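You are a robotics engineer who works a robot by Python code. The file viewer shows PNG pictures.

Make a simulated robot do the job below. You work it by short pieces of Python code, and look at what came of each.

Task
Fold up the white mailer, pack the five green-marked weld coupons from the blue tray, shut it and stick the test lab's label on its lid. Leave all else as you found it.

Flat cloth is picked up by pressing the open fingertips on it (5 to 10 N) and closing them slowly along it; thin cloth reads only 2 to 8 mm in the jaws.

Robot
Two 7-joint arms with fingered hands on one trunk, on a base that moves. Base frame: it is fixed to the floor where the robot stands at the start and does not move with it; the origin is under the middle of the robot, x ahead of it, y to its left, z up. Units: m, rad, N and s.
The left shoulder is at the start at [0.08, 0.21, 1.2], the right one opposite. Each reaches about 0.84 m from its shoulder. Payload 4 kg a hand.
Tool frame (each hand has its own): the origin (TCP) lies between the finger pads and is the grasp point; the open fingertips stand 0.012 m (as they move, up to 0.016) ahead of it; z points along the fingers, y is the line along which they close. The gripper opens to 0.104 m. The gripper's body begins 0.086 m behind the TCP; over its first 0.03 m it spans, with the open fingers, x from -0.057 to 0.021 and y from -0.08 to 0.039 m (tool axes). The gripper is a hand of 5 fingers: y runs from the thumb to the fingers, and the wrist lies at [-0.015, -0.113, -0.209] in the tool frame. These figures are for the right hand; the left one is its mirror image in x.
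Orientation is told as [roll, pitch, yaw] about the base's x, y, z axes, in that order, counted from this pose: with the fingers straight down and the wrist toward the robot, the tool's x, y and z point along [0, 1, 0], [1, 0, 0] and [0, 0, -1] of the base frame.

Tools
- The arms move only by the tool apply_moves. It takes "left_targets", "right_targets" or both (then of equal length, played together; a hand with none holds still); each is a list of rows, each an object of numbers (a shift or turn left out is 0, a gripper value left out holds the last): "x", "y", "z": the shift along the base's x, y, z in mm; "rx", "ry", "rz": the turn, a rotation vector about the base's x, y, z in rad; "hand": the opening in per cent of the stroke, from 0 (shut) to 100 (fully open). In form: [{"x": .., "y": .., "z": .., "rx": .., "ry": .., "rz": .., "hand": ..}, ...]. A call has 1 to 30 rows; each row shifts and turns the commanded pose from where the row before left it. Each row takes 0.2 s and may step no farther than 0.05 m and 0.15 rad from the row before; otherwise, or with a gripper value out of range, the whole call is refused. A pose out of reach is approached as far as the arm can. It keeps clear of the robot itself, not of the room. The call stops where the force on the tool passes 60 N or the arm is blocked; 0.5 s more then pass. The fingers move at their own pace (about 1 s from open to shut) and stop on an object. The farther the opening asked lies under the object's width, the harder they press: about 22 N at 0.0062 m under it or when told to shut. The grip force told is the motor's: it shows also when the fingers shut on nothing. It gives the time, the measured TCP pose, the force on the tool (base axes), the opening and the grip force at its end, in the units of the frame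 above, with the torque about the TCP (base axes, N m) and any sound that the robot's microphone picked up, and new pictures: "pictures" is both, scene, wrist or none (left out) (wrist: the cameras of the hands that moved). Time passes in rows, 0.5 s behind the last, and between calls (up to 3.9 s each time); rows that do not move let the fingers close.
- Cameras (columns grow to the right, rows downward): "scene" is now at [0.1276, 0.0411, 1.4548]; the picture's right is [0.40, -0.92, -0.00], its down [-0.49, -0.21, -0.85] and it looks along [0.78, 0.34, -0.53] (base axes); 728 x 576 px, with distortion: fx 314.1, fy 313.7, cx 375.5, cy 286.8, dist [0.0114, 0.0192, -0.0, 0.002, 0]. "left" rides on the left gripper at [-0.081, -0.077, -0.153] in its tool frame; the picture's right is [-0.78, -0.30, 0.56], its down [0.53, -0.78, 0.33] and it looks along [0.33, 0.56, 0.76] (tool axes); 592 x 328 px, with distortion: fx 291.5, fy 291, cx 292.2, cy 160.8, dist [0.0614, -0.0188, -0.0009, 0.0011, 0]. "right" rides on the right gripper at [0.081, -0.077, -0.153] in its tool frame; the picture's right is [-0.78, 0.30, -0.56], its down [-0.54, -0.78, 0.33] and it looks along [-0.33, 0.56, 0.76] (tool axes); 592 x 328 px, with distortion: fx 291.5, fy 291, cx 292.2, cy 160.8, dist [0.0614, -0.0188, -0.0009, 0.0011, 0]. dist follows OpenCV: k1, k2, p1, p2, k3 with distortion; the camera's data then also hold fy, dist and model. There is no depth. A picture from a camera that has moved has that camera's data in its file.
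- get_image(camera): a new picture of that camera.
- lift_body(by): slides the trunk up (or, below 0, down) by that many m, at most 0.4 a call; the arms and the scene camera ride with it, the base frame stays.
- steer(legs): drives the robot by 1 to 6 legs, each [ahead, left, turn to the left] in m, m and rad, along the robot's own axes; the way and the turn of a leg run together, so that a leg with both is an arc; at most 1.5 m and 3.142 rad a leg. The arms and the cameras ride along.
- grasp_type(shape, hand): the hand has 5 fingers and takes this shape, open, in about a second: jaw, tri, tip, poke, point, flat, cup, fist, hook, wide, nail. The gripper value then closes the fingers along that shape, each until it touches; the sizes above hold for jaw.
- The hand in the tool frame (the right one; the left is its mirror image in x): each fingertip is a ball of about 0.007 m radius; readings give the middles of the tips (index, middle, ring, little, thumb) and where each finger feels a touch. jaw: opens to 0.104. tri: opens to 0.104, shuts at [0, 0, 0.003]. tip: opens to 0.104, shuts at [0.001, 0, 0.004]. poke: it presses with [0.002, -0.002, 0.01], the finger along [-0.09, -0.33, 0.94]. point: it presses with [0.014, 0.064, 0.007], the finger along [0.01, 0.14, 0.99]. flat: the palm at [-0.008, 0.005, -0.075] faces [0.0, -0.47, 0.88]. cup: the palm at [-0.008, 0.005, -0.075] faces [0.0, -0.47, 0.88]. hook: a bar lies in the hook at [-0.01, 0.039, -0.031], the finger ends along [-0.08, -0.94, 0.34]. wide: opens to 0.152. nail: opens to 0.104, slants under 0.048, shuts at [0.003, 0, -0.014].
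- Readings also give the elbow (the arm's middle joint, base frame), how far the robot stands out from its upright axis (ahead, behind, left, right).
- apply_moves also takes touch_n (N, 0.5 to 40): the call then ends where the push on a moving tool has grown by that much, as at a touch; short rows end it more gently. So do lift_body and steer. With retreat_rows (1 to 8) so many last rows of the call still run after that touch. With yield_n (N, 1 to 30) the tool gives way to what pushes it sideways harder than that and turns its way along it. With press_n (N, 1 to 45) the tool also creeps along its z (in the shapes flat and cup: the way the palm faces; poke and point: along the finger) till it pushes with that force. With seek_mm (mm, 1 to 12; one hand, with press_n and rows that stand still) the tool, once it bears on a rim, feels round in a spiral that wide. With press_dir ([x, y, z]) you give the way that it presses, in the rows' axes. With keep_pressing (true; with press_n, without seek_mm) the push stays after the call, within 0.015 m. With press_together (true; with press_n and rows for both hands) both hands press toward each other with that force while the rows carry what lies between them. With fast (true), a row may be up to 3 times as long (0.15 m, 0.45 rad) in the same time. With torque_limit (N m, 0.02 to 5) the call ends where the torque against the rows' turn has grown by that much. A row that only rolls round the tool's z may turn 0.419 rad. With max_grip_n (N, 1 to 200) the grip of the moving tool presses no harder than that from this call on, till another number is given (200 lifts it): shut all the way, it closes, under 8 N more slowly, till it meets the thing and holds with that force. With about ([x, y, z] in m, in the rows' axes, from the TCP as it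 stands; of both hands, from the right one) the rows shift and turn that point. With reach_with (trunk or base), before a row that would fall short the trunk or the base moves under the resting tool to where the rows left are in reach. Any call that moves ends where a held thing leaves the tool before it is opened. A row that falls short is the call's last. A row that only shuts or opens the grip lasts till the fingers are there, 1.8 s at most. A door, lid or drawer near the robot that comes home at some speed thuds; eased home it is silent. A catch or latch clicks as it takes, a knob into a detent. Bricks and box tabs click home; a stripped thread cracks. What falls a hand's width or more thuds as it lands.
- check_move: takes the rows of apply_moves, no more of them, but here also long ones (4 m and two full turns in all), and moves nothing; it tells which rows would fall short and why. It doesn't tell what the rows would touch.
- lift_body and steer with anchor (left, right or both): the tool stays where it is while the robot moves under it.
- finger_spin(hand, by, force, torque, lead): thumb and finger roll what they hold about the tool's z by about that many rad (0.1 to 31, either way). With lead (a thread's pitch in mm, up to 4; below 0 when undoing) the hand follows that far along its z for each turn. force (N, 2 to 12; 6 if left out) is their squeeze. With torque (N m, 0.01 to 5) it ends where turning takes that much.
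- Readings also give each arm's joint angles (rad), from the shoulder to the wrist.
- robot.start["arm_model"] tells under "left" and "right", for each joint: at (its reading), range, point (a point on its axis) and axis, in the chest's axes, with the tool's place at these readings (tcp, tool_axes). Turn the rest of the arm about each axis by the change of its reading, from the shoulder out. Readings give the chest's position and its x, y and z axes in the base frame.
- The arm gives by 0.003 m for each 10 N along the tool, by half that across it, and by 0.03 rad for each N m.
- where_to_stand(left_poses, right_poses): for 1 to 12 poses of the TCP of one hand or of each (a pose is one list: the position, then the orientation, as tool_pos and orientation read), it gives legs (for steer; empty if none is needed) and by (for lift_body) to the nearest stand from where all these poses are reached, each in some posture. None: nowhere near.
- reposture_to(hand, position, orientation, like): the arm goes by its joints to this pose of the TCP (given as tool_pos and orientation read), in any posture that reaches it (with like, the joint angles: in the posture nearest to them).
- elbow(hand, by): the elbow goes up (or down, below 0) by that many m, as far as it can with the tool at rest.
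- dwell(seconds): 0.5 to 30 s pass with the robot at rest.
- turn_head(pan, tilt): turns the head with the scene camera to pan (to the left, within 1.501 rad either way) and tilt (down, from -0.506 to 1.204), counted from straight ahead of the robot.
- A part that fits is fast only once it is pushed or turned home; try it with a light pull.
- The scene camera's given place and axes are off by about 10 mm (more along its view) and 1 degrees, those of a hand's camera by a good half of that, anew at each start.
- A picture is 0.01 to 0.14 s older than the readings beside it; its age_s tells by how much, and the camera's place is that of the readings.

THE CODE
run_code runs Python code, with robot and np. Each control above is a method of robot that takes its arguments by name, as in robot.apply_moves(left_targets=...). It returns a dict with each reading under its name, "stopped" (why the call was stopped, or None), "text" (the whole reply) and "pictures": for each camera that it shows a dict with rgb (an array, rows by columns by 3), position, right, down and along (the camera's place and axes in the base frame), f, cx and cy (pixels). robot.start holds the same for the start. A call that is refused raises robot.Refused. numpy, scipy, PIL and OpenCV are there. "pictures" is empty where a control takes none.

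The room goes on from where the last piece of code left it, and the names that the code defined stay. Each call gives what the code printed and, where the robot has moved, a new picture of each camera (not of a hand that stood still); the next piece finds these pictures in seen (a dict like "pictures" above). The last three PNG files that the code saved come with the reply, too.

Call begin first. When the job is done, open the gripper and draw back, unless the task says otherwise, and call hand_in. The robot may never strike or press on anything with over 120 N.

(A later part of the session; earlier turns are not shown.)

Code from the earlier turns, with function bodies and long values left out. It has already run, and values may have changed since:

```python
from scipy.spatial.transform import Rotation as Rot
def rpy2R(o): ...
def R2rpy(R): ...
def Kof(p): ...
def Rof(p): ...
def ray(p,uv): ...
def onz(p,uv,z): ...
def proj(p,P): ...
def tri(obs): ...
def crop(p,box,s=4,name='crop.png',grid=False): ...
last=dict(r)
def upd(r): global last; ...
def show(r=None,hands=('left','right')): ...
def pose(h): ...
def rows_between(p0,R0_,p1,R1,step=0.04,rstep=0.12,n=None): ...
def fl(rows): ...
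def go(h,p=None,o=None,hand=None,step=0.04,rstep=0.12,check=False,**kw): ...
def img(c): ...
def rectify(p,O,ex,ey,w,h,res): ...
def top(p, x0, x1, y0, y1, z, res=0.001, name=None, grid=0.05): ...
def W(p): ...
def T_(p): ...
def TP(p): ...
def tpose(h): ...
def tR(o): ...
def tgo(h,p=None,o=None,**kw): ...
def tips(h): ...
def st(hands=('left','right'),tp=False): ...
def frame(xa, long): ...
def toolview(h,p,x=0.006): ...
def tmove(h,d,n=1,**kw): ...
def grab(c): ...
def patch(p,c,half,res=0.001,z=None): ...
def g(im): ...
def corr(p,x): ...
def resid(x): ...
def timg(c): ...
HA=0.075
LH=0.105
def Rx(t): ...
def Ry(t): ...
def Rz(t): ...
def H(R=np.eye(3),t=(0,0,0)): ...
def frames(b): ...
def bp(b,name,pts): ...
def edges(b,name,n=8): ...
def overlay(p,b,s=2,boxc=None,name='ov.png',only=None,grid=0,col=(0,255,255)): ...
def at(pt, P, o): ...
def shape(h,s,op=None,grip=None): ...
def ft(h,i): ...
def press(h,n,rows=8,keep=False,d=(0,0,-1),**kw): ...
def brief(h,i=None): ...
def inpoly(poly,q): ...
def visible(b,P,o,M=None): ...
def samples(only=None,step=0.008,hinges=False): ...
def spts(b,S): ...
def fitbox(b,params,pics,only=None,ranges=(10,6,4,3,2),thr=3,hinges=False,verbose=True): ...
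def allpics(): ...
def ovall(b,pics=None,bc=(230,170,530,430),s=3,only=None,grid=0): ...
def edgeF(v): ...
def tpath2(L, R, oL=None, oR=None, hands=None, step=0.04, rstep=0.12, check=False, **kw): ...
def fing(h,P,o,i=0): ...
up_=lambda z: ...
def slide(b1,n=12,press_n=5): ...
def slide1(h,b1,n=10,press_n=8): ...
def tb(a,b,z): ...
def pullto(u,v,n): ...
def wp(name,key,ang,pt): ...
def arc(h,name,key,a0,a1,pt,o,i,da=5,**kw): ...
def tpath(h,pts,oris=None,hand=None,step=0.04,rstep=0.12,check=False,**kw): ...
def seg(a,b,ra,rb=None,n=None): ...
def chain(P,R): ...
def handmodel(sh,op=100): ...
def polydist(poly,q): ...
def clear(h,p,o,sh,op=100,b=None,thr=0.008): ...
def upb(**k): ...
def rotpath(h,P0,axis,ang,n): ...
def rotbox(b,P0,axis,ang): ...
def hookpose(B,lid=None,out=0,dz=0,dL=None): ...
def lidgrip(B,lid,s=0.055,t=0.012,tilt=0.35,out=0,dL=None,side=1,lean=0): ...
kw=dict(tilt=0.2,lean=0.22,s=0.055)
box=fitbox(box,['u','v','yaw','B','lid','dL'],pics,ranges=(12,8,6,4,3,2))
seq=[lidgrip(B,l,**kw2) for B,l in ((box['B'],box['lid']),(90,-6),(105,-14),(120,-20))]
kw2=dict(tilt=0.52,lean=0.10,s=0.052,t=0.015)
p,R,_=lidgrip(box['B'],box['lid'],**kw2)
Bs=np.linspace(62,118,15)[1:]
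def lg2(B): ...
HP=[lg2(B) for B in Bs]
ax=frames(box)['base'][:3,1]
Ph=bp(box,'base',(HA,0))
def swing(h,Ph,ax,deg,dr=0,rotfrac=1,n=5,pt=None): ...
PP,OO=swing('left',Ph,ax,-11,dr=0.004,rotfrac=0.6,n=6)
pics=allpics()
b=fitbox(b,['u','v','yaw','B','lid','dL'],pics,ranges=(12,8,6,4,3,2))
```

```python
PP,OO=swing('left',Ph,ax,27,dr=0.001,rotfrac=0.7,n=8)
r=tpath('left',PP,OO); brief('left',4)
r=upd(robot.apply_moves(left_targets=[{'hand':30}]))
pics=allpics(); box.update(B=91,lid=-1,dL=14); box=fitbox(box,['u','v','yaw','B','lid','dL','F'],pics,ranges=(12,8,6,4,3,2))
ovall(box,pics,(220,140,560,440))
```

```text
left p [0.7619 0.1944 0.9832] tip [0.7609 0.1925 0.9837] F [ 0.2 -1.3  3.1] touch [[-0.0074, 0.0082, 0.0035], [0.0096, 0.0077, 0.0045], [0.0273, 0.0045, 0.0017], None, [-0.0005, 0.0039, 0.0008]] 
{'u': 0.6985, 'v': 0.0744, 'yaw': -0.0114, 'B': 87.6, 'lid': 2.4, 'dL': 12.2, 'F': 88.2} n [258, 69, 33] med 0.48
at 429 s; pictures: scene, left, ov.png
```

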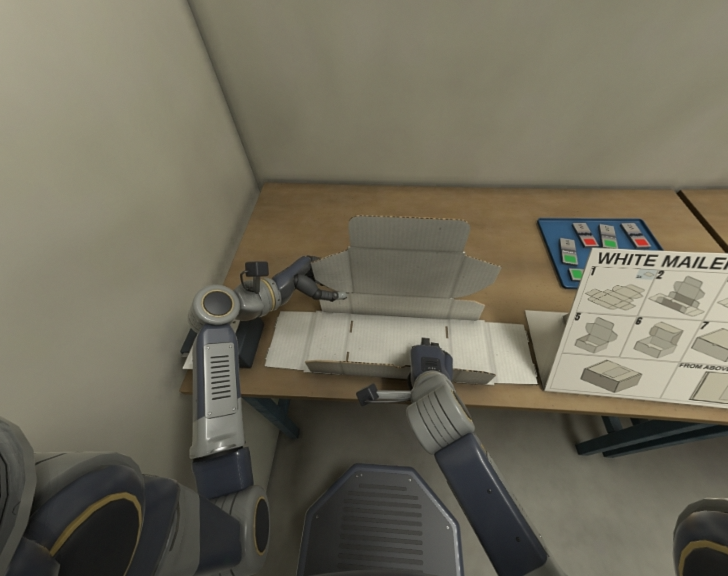

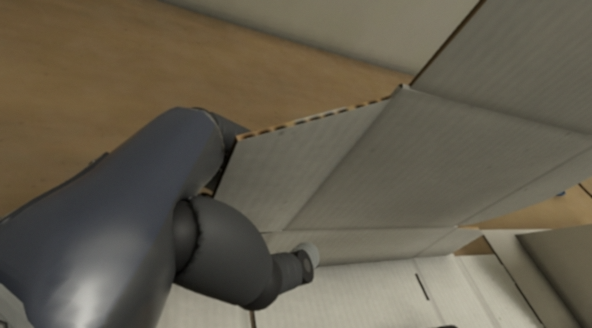

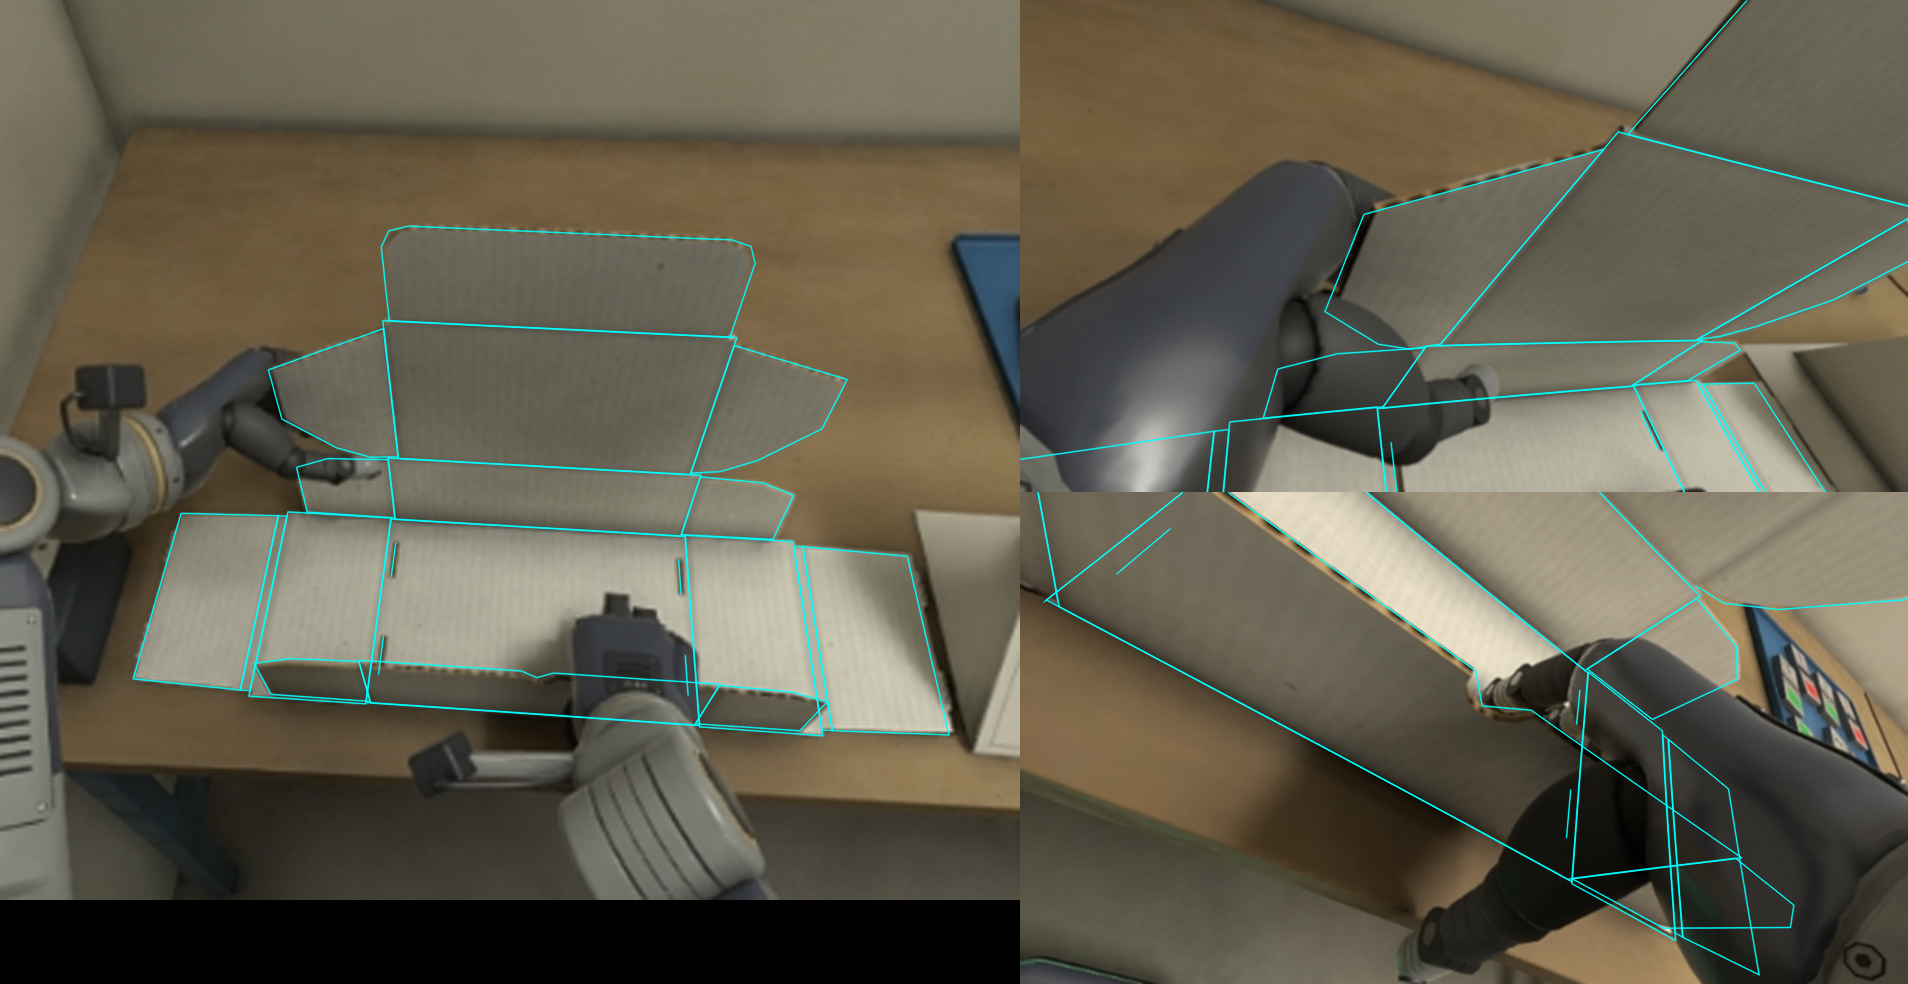

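```python
print(last.get('left_touch'))
kw3=dict(tilt=0.35,lean=0.10,s=0.062,t=0.010)
p,R,_=lidgrip(box['B'],box['lid'],**kw3)
r=tpath('left',[p],[R],rstep=0.08,step=0.01)
r=upd(robot.apply_moves(left_targets=[{'hand':0}],max_grip_n=6)); brief('left',4)
Pc=bp(box,'lid',(0.06,LH+0.008)); axl=frames(box)['lid'][:3,0]
PP,OO=rotpath('left',Pc,axl,-0.72,9)
print([np.round(p+R@[0.015,-0.113,-0.209],3) for p,R in list(zip(PP,OO))[::4]],clear('left',PP[-1],OO[-1],'jaw',0,upb(dL=-20),thr=0.004))
print(tpath('left',PP,OO,check=True)[:200])
r=tpath('left',PP[:6],OO[:6]); brief('left',4); print(T_(r['left_elbow']),r['left_wrist_torque'])
pics=allpics(); b=upb(dL=-5); b=fitbox(b,['u','v','yaw','B','lid','dL'],pics,ranges=(12,8,6,4,3,2))
ovall(b,pics,(220,140,560,440))
```

```text
None
left p [0.7752 0.1873 0.994 ] tip [0.7756 0.1867 0.9939] F [ 0.9 -0.1 -0.1] touch [[-0.0066, 0.01, 0.0036], [0.0108, 0.0082, 0.0043], [0.0262, 0.006, 0.0006], None, [-0.0006, 0.0059, 0.0004]] 
[array([0.66 , 0.389, 1.049]), array([0.73 , 0.415, 1.049]), array([0.804, 0.419, 1.049])] [('index', 'lid', -7), ('index', 'dL', -8), ('middle', 'lid', -1), ('middle', 'dL', -7), ('ring', 'dL', -4), ('little', 'dL', 3), ('thumb', 'dL', 4)]
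every row is in reach
left fingertips at the last pose, as now bent (base frame): [[0.805, 0.054, 0.999], [0.807, 0.058, 0.983], [0.812, 0.067, 0.968], [0.826, 0.077, 0.958], [0.796, 0.068, 0.993]]
left p [0.7763 0.1901 0.9937] tip [0.7745 0.1895 0.9946] F [ 0.5  2.4 -0.4] touch [[-0.0066, 0.0122, 0.0049], [0.0094, 0.0087, 0.0048], None, None, [0.001, 0.0054, -0.0006]] 
[0.4719 0.3102 1.0023] [0.0, -0.03, 0.08]
{'u': 0.6969, 'v': 0.0745, 'yaw': -0.0125, 'B': 86.0, 'lid': 1.9, 'dL': -1.3} n [256, 118, 32] med 0.49
at 434 s; pictures: scene, left, ov.png
```

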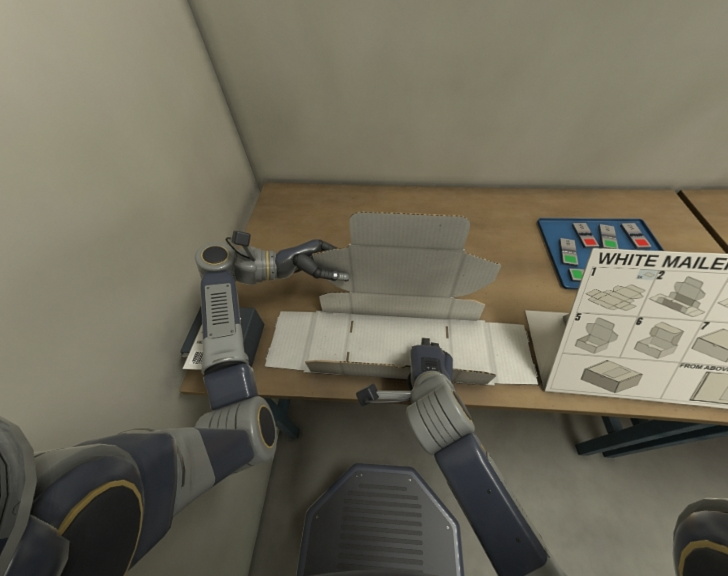

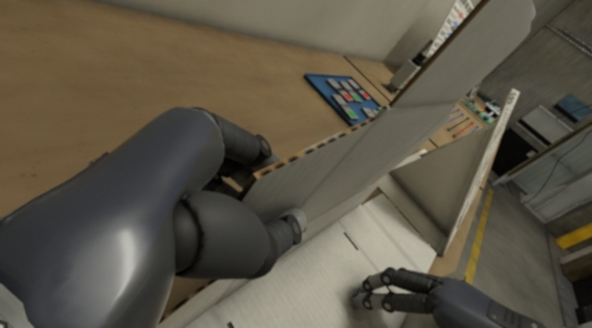

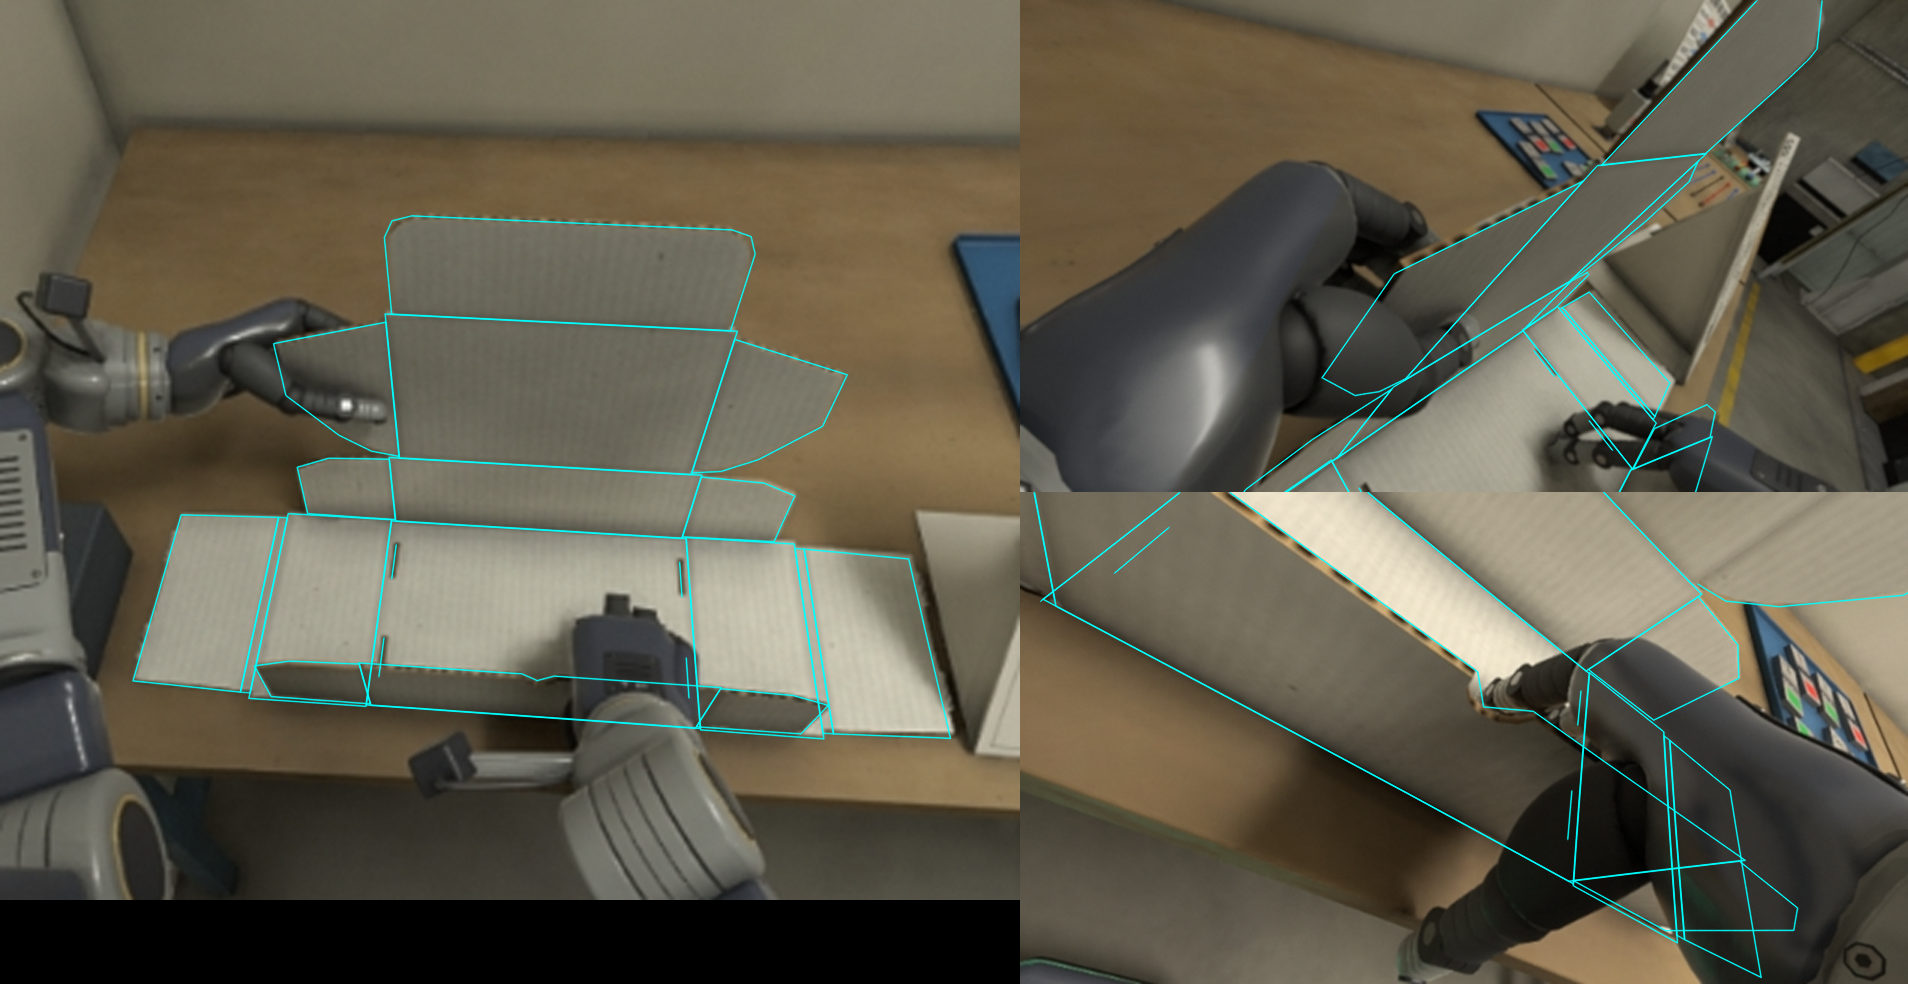

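```python
PP2,OO2=rotpath('left',Pc,axl,-0.36,6)
print(tpath('left',PP2,OO2,check=True)[:100],PP2[-1]+OO2[-1]@[0.015,-0.113,-0.209])
r=tpath('left',PP2,OO2); brief('left',4); print(T_(r['left_elbow']),r['left_wrist_torque'])
pics=allpics(); b=upb(dL=-18); b=fitbox(b,['u','v','yaw','B','lid','dL'],pics,ranges=(12,8,6,4,3,2))
PP2,OO2=rotpath('left',Pc,axl,0.55,7)
r=tpath('left',PP2,OO2)
r=upd(robot.apply_moves(left_targets=[{'hand':35}]))
pics=allpics(); box['dL']=0; box=fitbox(box,['u','v','yaw','B','lid','dL'],pics,ranges=(12,8,6,4,3,2)); print(last.get('left_touch'))
ovall(box,pics,(220,140,560,440))
```

```text
every row is in reach
left fingertips at the last pose, as now bent (base frame): [[0.803, 0.053, 0. [0.8329 0.4159 1.0471]
left p [0.779  0.1915 0.9937] tip [0.7771 0.1915 0.9946] F [0.9 1.7 1.7] touch [[-0.0069, 0.0126, 0.0059], [0.0105, 0.0095, 0.0045], None, None, [-0.0103, -0.0141, -0.0657]] 
[0.5405 0.329  1.0431] [-0.05, -0.01, 0.11]
{'u': 0.6972, 'v': 0.0737, 'yaw': -0.0095, 'B': 86.9, 'lid': 1.3, 'dL': -21.7} n [249, 82, 33] med 0.48
{'u': 0.6976, 'v': 0.074, 'yaw': -0.0111, 'B': 83.2, 'lid': 1.1, 'dL': -1.8} n [256, 113, 33] med 0.48
[[-0.0071, 0.022, 0.0044], None, None, None, None]
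at 439 s; pictures: scene, left, ov.png
```

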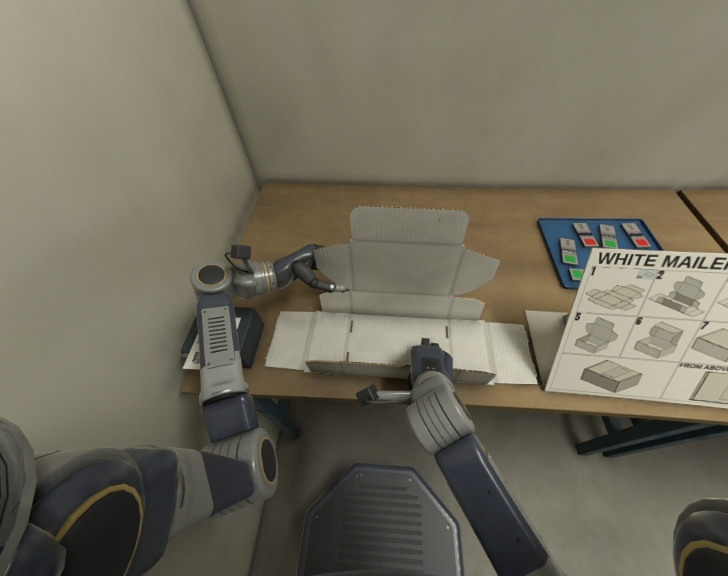

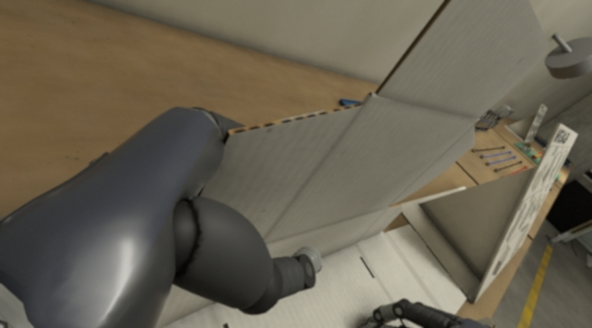

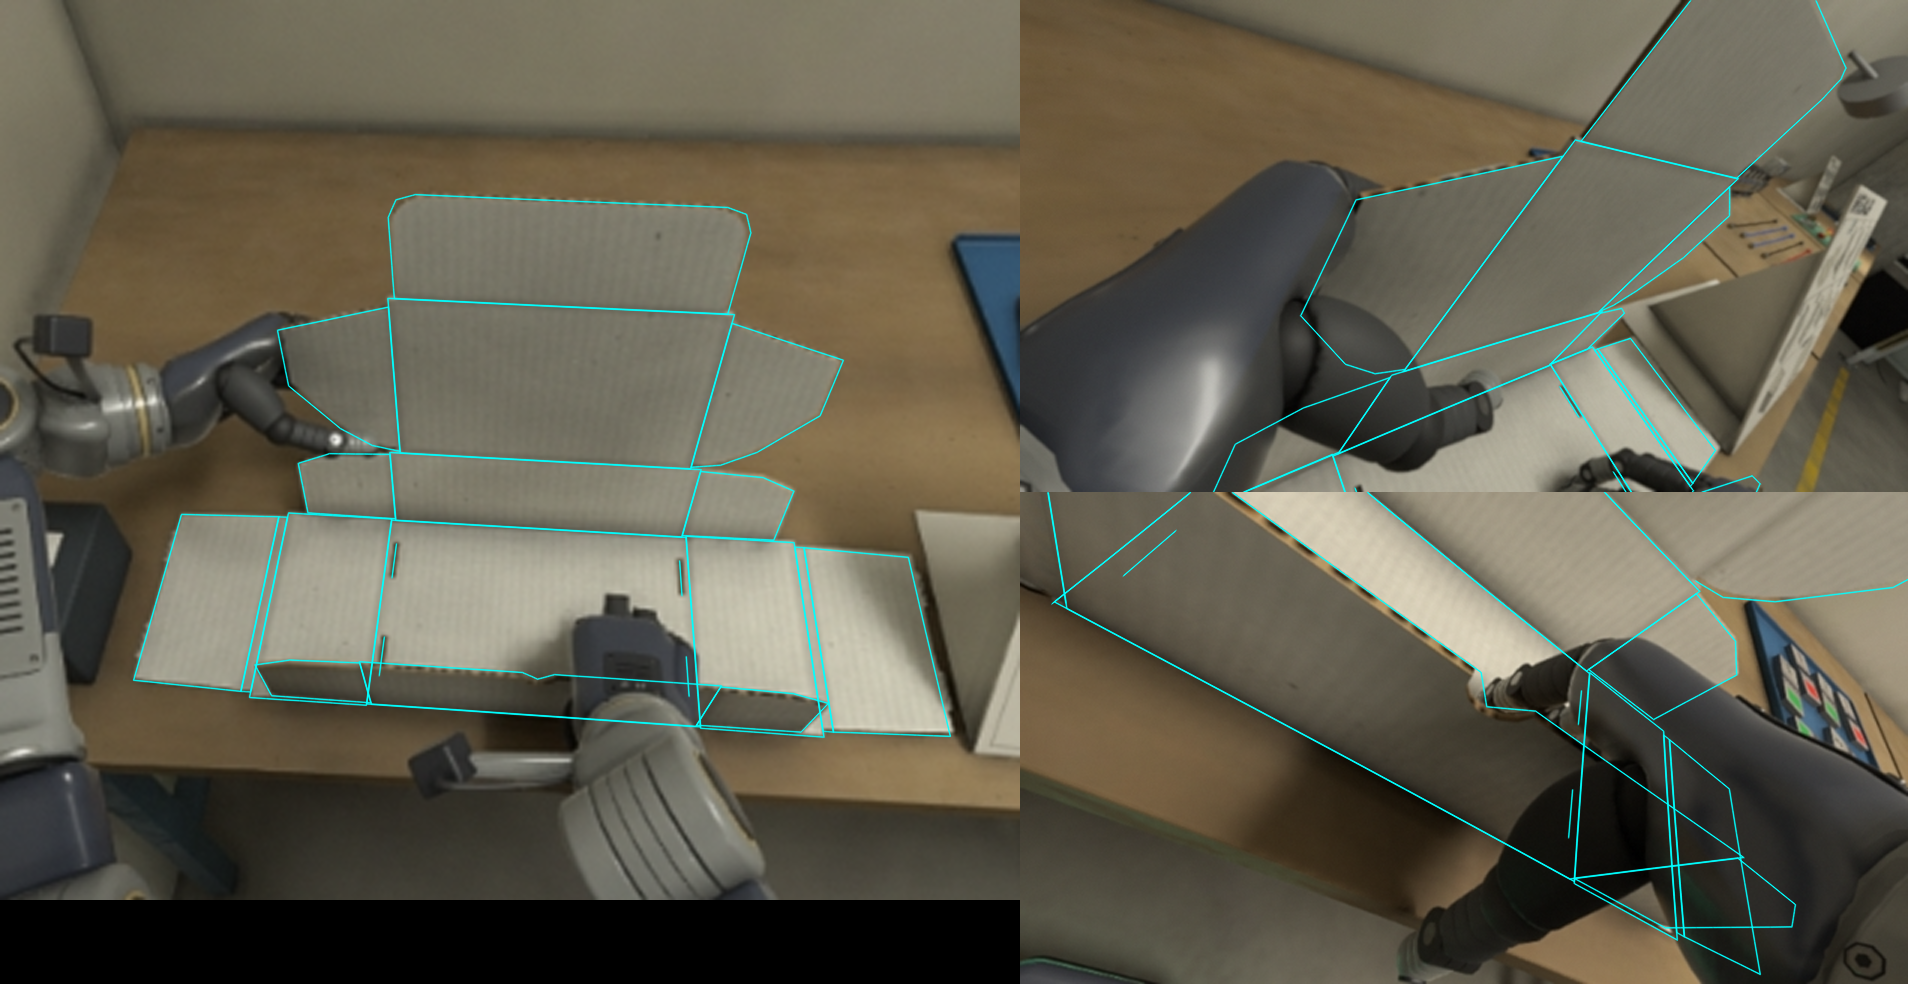

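```python
r=tmove('left',[0.02,0,0],4)
pics=allpics(); box['B']=80; box=fitbox(box,['u','v','yaw','B','lid','dL'],pics,ranges=(12,8,6,4,3,2)); print(last.get('left_touch'))
r=upd(robot.dwell(seconds=5))
pics=allpics(); box=fitbox(box,['u','v','yaw','B','lid','dL'],pics,ranges=(12,8,6,4,3,2)); print(last.get('left_touch'))
```

```text
{'u': 0.6983, 'v': 0.0742, 'yaw': -0.012, 'B': 78.8, 'lid': -0.2, 'dL': -1.7} n [260, 97, 30] med 0.53
None
{'u': 0.6983, 'v': 0.0743, 'yaw': -0.0121, 'B': 78.8, 'lid': -0.3, 'dL': -1.7} n [260, 99, 31] med 0.5
None
at 445 s; pictures: scene, left
```

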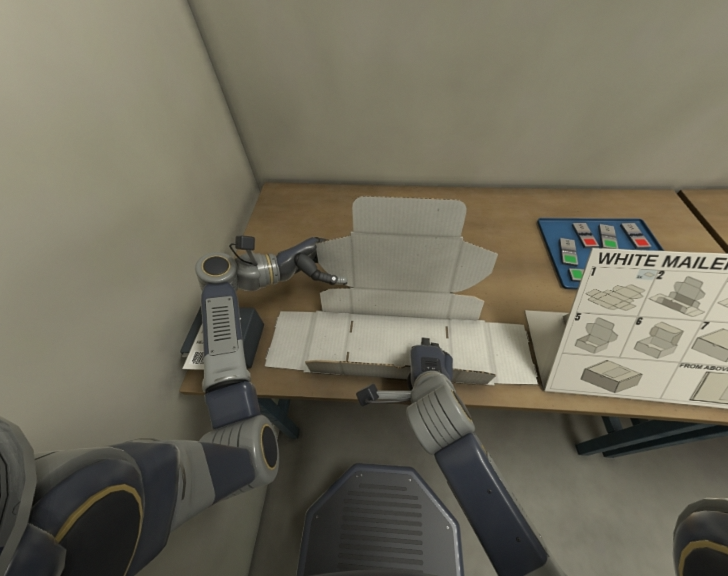

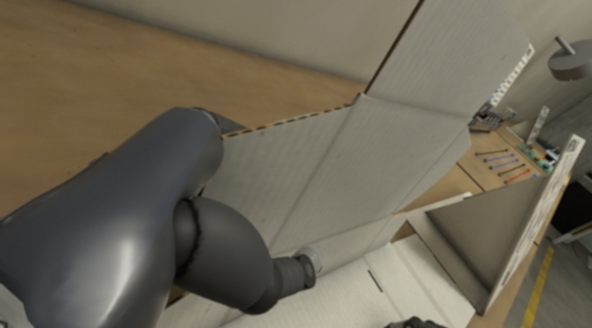

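```python
kw2=dict(tilt=0.52,lean=0.0,s=0.048,t=0.014)
p,R,_=lidgrip(box['B'],box['lid'],**kw2); p=p+frames(box)['lid'][:3,2]*0.002
print(clear('left',p,R,'jaw',35,thr=0.006))
r=tpath('left',[p],[R],rstep=0.08,step=0.01)
r=upd(robot.apply_moves(left_targets=[{'hand':0}],max_grip_n=16)); brief('left',4)
ax=frames(box)['base'][:3,1]; Ph=bp(box,'base',(HA,0))
def gripang():
    p,R=tpose('left'); t=np.mean([x for x in last['left_touch'] if x],axis=0); d=p+R@t-Ph; d=d-ax*(d@ax); return np.degrees(np.arctan2(d[2],d[0])),np.linalg.norm(d)
print(gripang())
PP,OO=swing('left',Ph,ax,-54,dr=0.001,rotfrac=0.7,n=16)
print(PP[-1]+OO[-1]@[0.015,-0.113,-0.209],clear('left',PP[-1],OO[-1],'jaw',0,upb(B=125,lid=8),thr=0.012),tpath('left',PP,OO,check=True)[:150])
r=tpath('left',PP[:9],OO[:9]); brief('left',4); print(gripang())
r=tpath('left',PP[9:13],OO[9:13]); brief('left',4); print(gripang(),T_(r['left_elbow']))
pics=allpics(); b=upb(B=115,lid=5,dL=8); b=fitbox(b,['B','lid','dL'],pics,ranges=(12,8,6,4,3,2))
overlay(pics[2],b,3,(280,40,592,220),'a.png');overlay(pics[1],b,3,(200,60,592,328),'b.png');
```

```text
[('palm', 'dL', 1)]
left p [0.7943 0.1913 0.9788] tip [0.7865 0.1896 0.9798] F [ 0.2 -0.5 -0.8] touch [[-0.0058, -0.0009, 0.004], [0.0116, 0.0009, 0.003], None, None, [-0.0005, -0.0032, 0.0023]] 
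(np.float64(81.77665004334392), np.float64(0.12530237959756824))
[0.5451 0.3841 0.9749] [('wrist', 'disp', 7), ('palm', 'dL', 2), ('index', 'lid', 1), ('index', 'dL', -9), ('middle', 'lid', 11), ('middle', 'dL', -8), ('ring', 'dL', -6), ('little', 'dL', 10)] every row is in reach
left fingertips at the last pose, as now bent (base frame): [[0.706, 0.078, 0.95], [0.717, 0.087, 0.937], [0.728, 0.097, 0.928],
left p [0.7277 0.1923 0.9739] tip [0.7193 0.1915 0.9702] F [ 0.8 -2.   3.5] touch [[-0.0026, -0.0015, 0.0039], [0.0131, 0.0021, 0.0047], [0.0274, 0.004, 0.0001], None, [0.0001, -0.0042, 0.0011]] 
(np.float64(111.89091049658015), np.float64(0.12136122861764198))
left p [0.7008 0.1928 0.9583] tip [0.6923 0.1896 0.9539] F [1.7 0.1 2.9] touch [[-0.0052, -0.0017, 0.0041], [0.0122, 0.0031, 0.0039], [0.0276, 0.0073, 0.0002], None, [-0.0013, -0.0029, 0.002]] 
(np.float64(125.23636309166612), np.float64(0.12091744161109859)) [0.2821 0.2892 0.9946]
{'B': 119.9, 'lid': 0.7, 'dL': 3.5} n [226, 23, 19] med 0.5
at 452 s; pictures: scene, left, a.png, b.png
```

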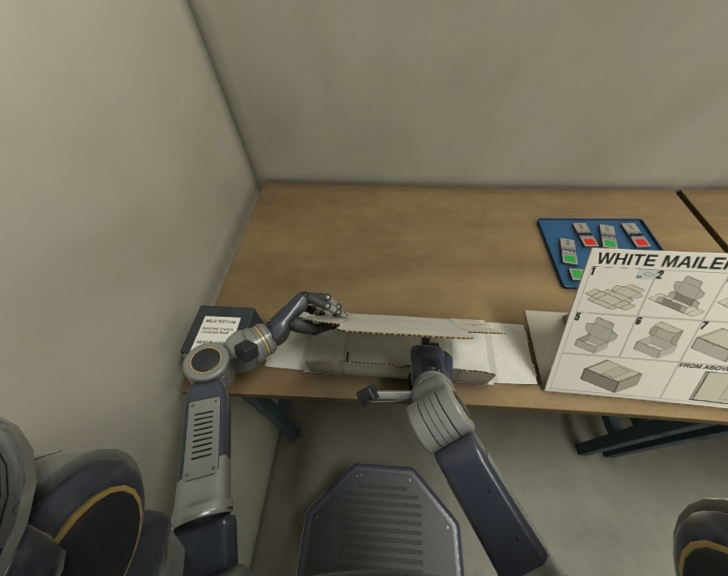

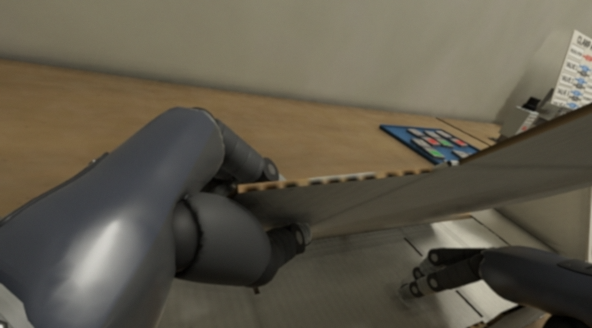

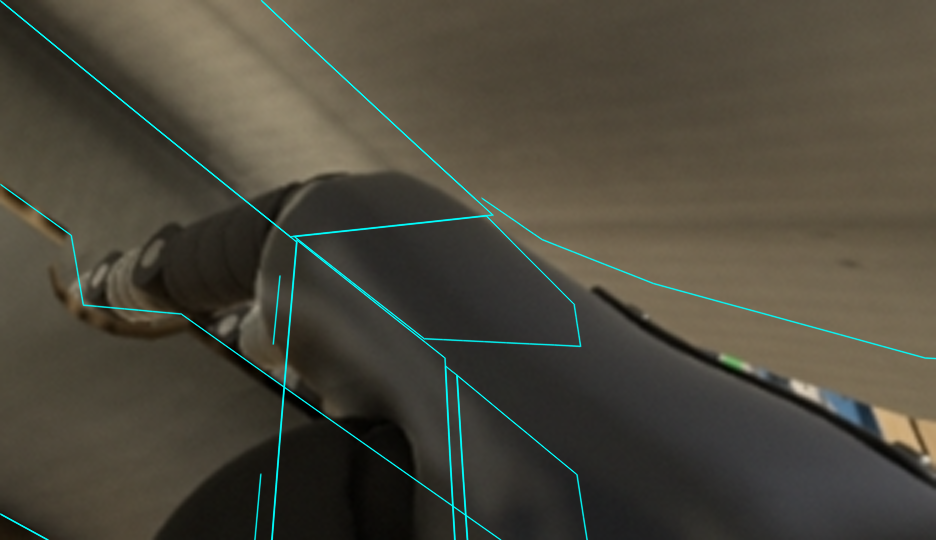

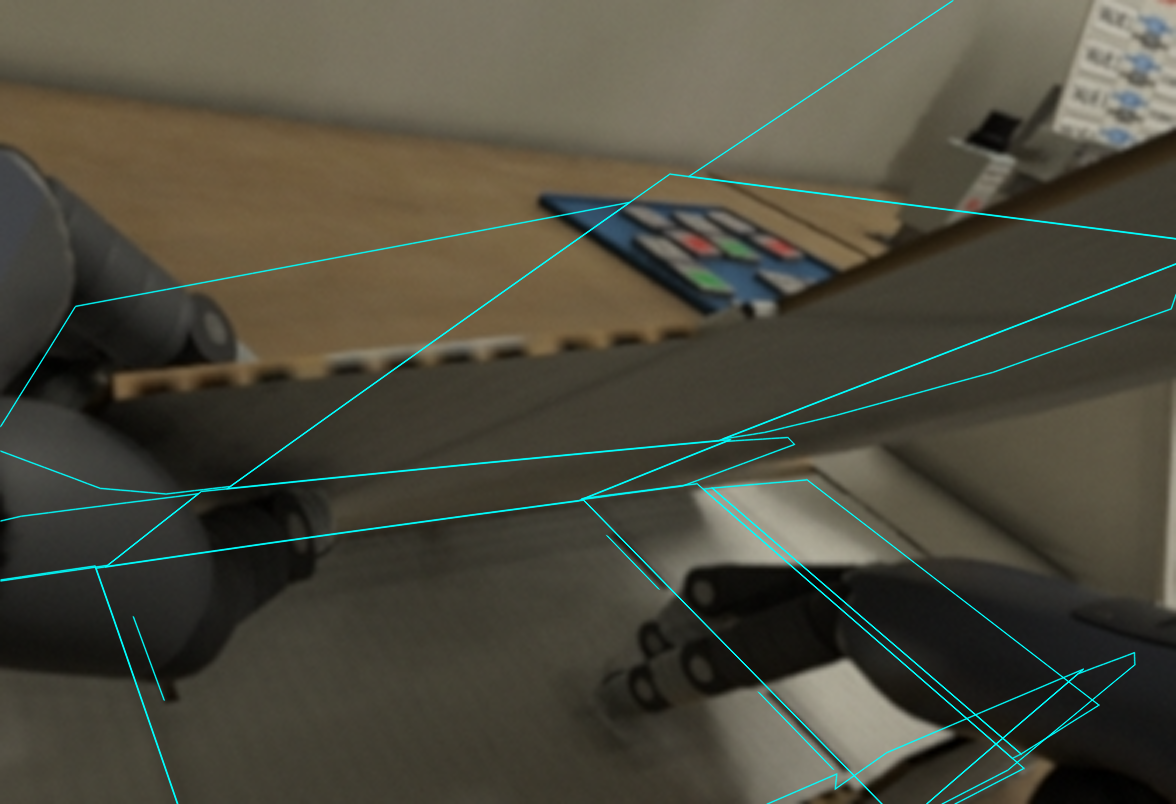

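```python
for B0,l0 in ((122,8),(118,14),(126,2)):
    b=fitbox(upb(B=B0,lid=l0,dL=8),['B','lid','dL'],pics,ranges=(12,8,6,4,3,2))
ovall(b,pics,(260,270,520,400),s=3)
```

```text
{'B': 131.9, 'lid': -9.3, 'dL': -9.3} n [227, 42, 18] med 0.5
{'B': 131.9, 'lid': -9.4, 'dL': -9.4} n [228, 42, 18] med 0.5
{'B': 131.9, 'lid': -9.3, 'dL': -9.4} n [228, 42, 18] med 0.5
at 452 s; pictures: ov.png
```

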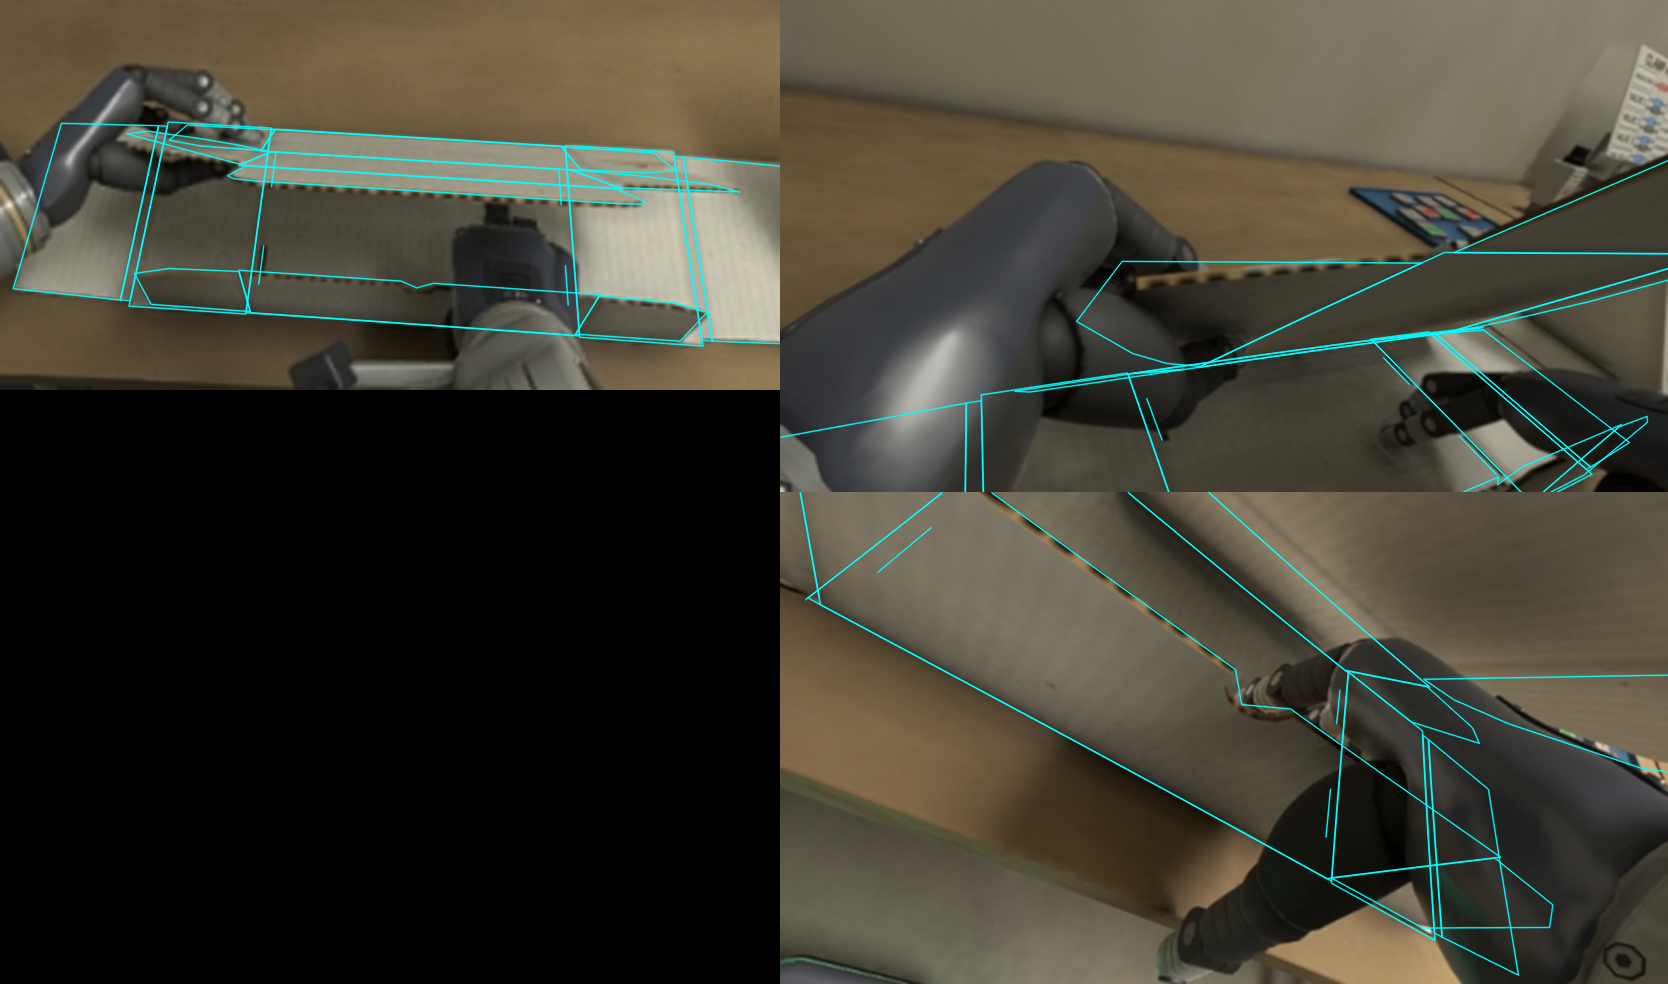

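```python
PP,OO=swing('left',Ph,ax,30,dr=0.001,rotfrac=0.7,n=9)
r=tpath('left',PP,OO); brief('left',4); print(gripang())
r=upd(robot.apply_moves(left_targets=[{'hand':15},{'hand':30},{'hand':45},{'hand':60}]))
pics=allpics(); box.update(B=90,lid=0,dL=0); box=fitbox(box,['u','v','yaw','B','lid','dL','F'],pics,ranges=(12,8,6,4,3,2)); print(last.get('left_touch'))
ovall(box,pics,(220,140,560,440))
```

```text
left p [0.7639 0.1927 0.9806] tip [0.7556 0.1889 0.9806] F [ 0.9  0.6 -1.9] touch [[-0.0064, -0.0007, 0.004], [0.0113, 0.0006, 0.0045], [0.0287, 0.0034, -0.0012], None, [-0.0008, -0.0029, 0.0024]] 
(np.float64(95.30121289991682), np.float64(0.12079587333338906))
{'u': 0.6979, 'v': 0.0741, 'yaw': -0.0118, 'B': 89.3, 'lid': 0.9, 'dL': -1.8, 'F': 88.4} n [257, 73, 24] med 0.47
None
at 457 s; pictures: scene, left, ov.png
```

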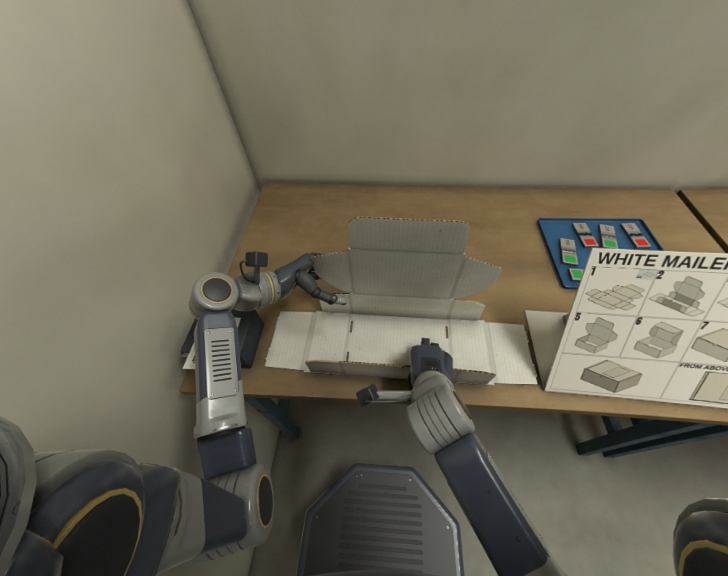

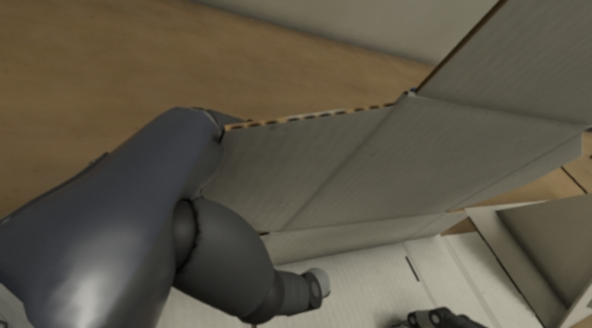

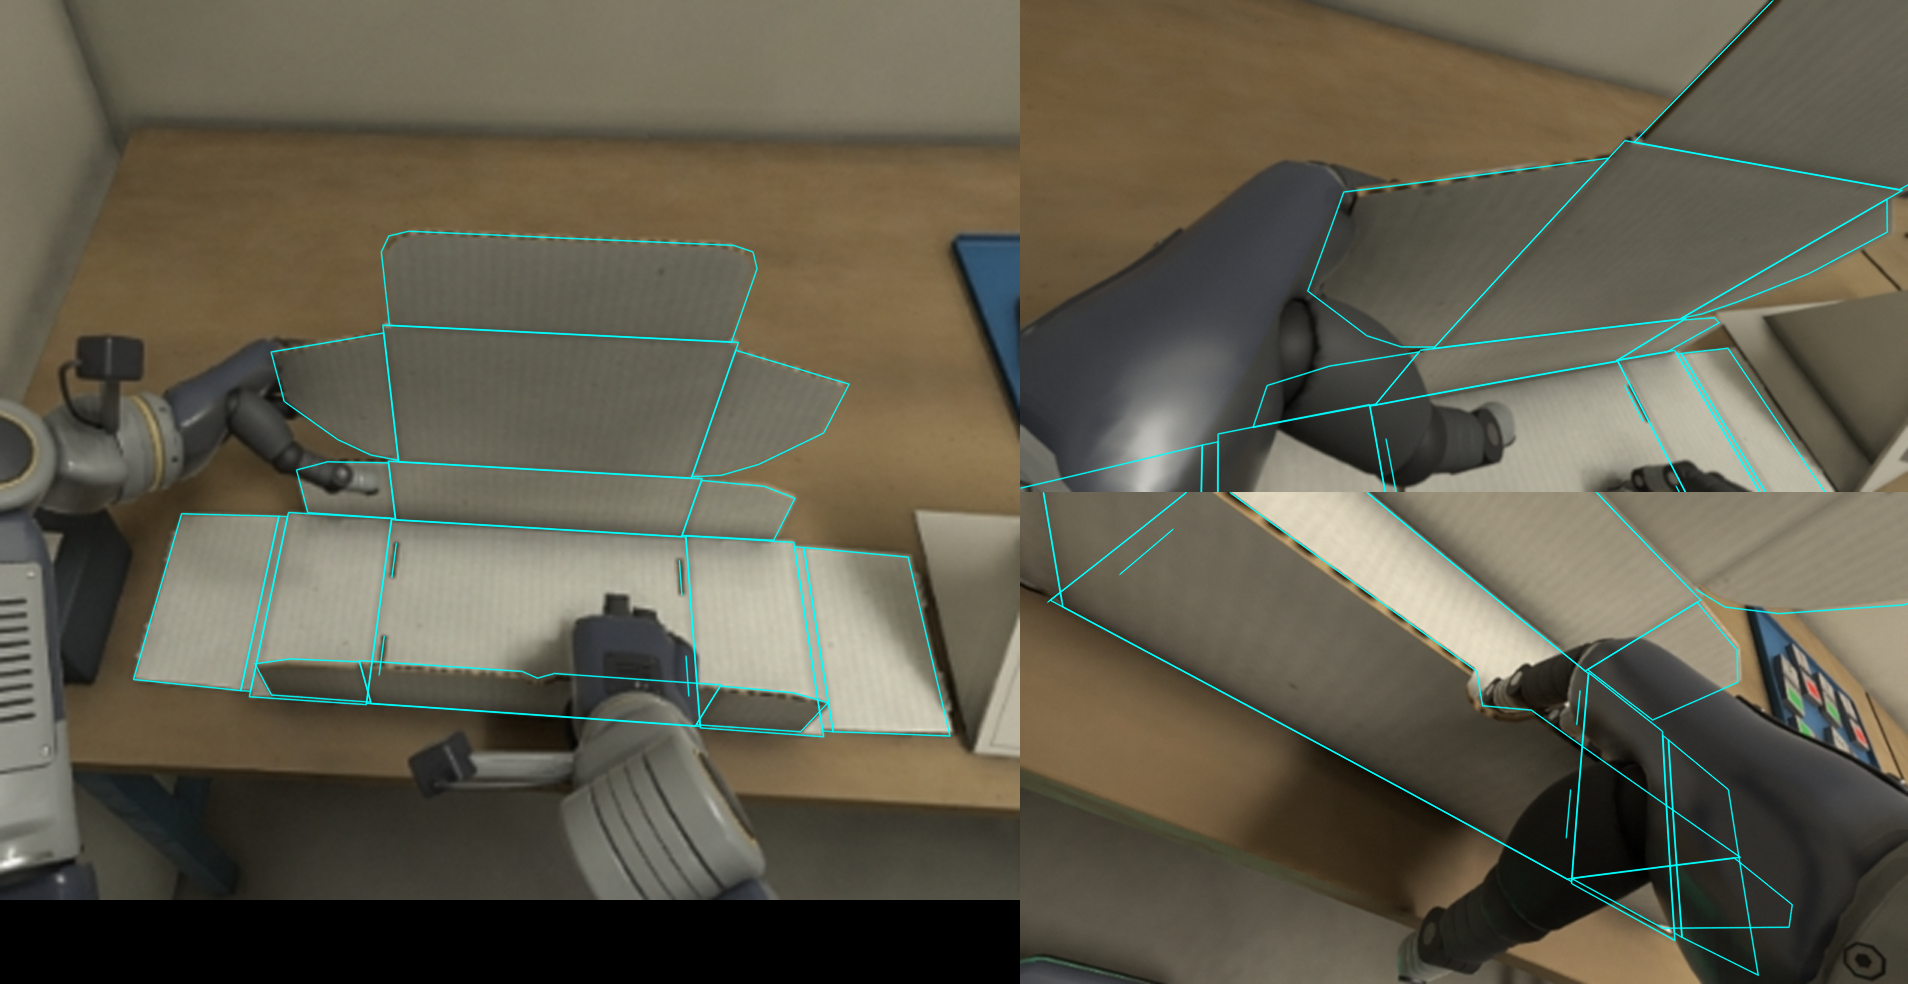

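```python
p,R=tpose('left')
path=[p-R[:,2]*0.035+[0.006,0,0],p-R[:,2]*0.05+[0.008,0.0,0.05],p-R[:,2]*0.05+[0.008,0.01,0.12]]
for q in path: print(q+R@[0.015,-0.113,-0.209],clear('left',q,R,'jaw',60))
print(tpath('left',path,check=True)[:200])
r=tpath('left',path,step=0.02); st(('left',))
pics=allpics(); box=fitbox(box,['u','v','yaw','B','lid','dL','F'],pics,ranges=(12,8,6,4,3,2))
```

```text
[0.6659 0.4133 1.0944] []
[0.6685 0.4263 1.1518] []
[0.6685 0.4363 1.2218] []
every row is in reach
left fingertips at the last pose, as now bent (base frame): [[0.839, 0.111, 1.127], [0.84, 0.119, 1.112], [0.842, 0.13, 1.1], [0.846, 0.149, 1.092], [0.764, 0.128, 1.125]]
t 459.2 stopped None
left jaw p [0.7747 0.2452 1.124 ] o [-1.054  0.046 -0.016] F [-0.9  0.5  0.9] w 0.0609 g 0.1 q [0.202, 0.501, 0.274, 1.81, 0.983, -1.765, 0.412] elb [0.49  0.317 1.005]
   right_still pressing with : 20
   right_touch : [None, [-0.009, 0.0623, 0.0105], None, None, None]
   left joints allow a turn about the tool's z of : [2.269, -2.967]
{'u': 0.6979, 'v': 0.0734, 'yaw': -0.0089, 'B': 89.1, 'lid': 0.3, 'dL': -3.9, 'F': 88.6} n [255, 119, 25] med 0.47
at 459 s; pictures: scene, left
```

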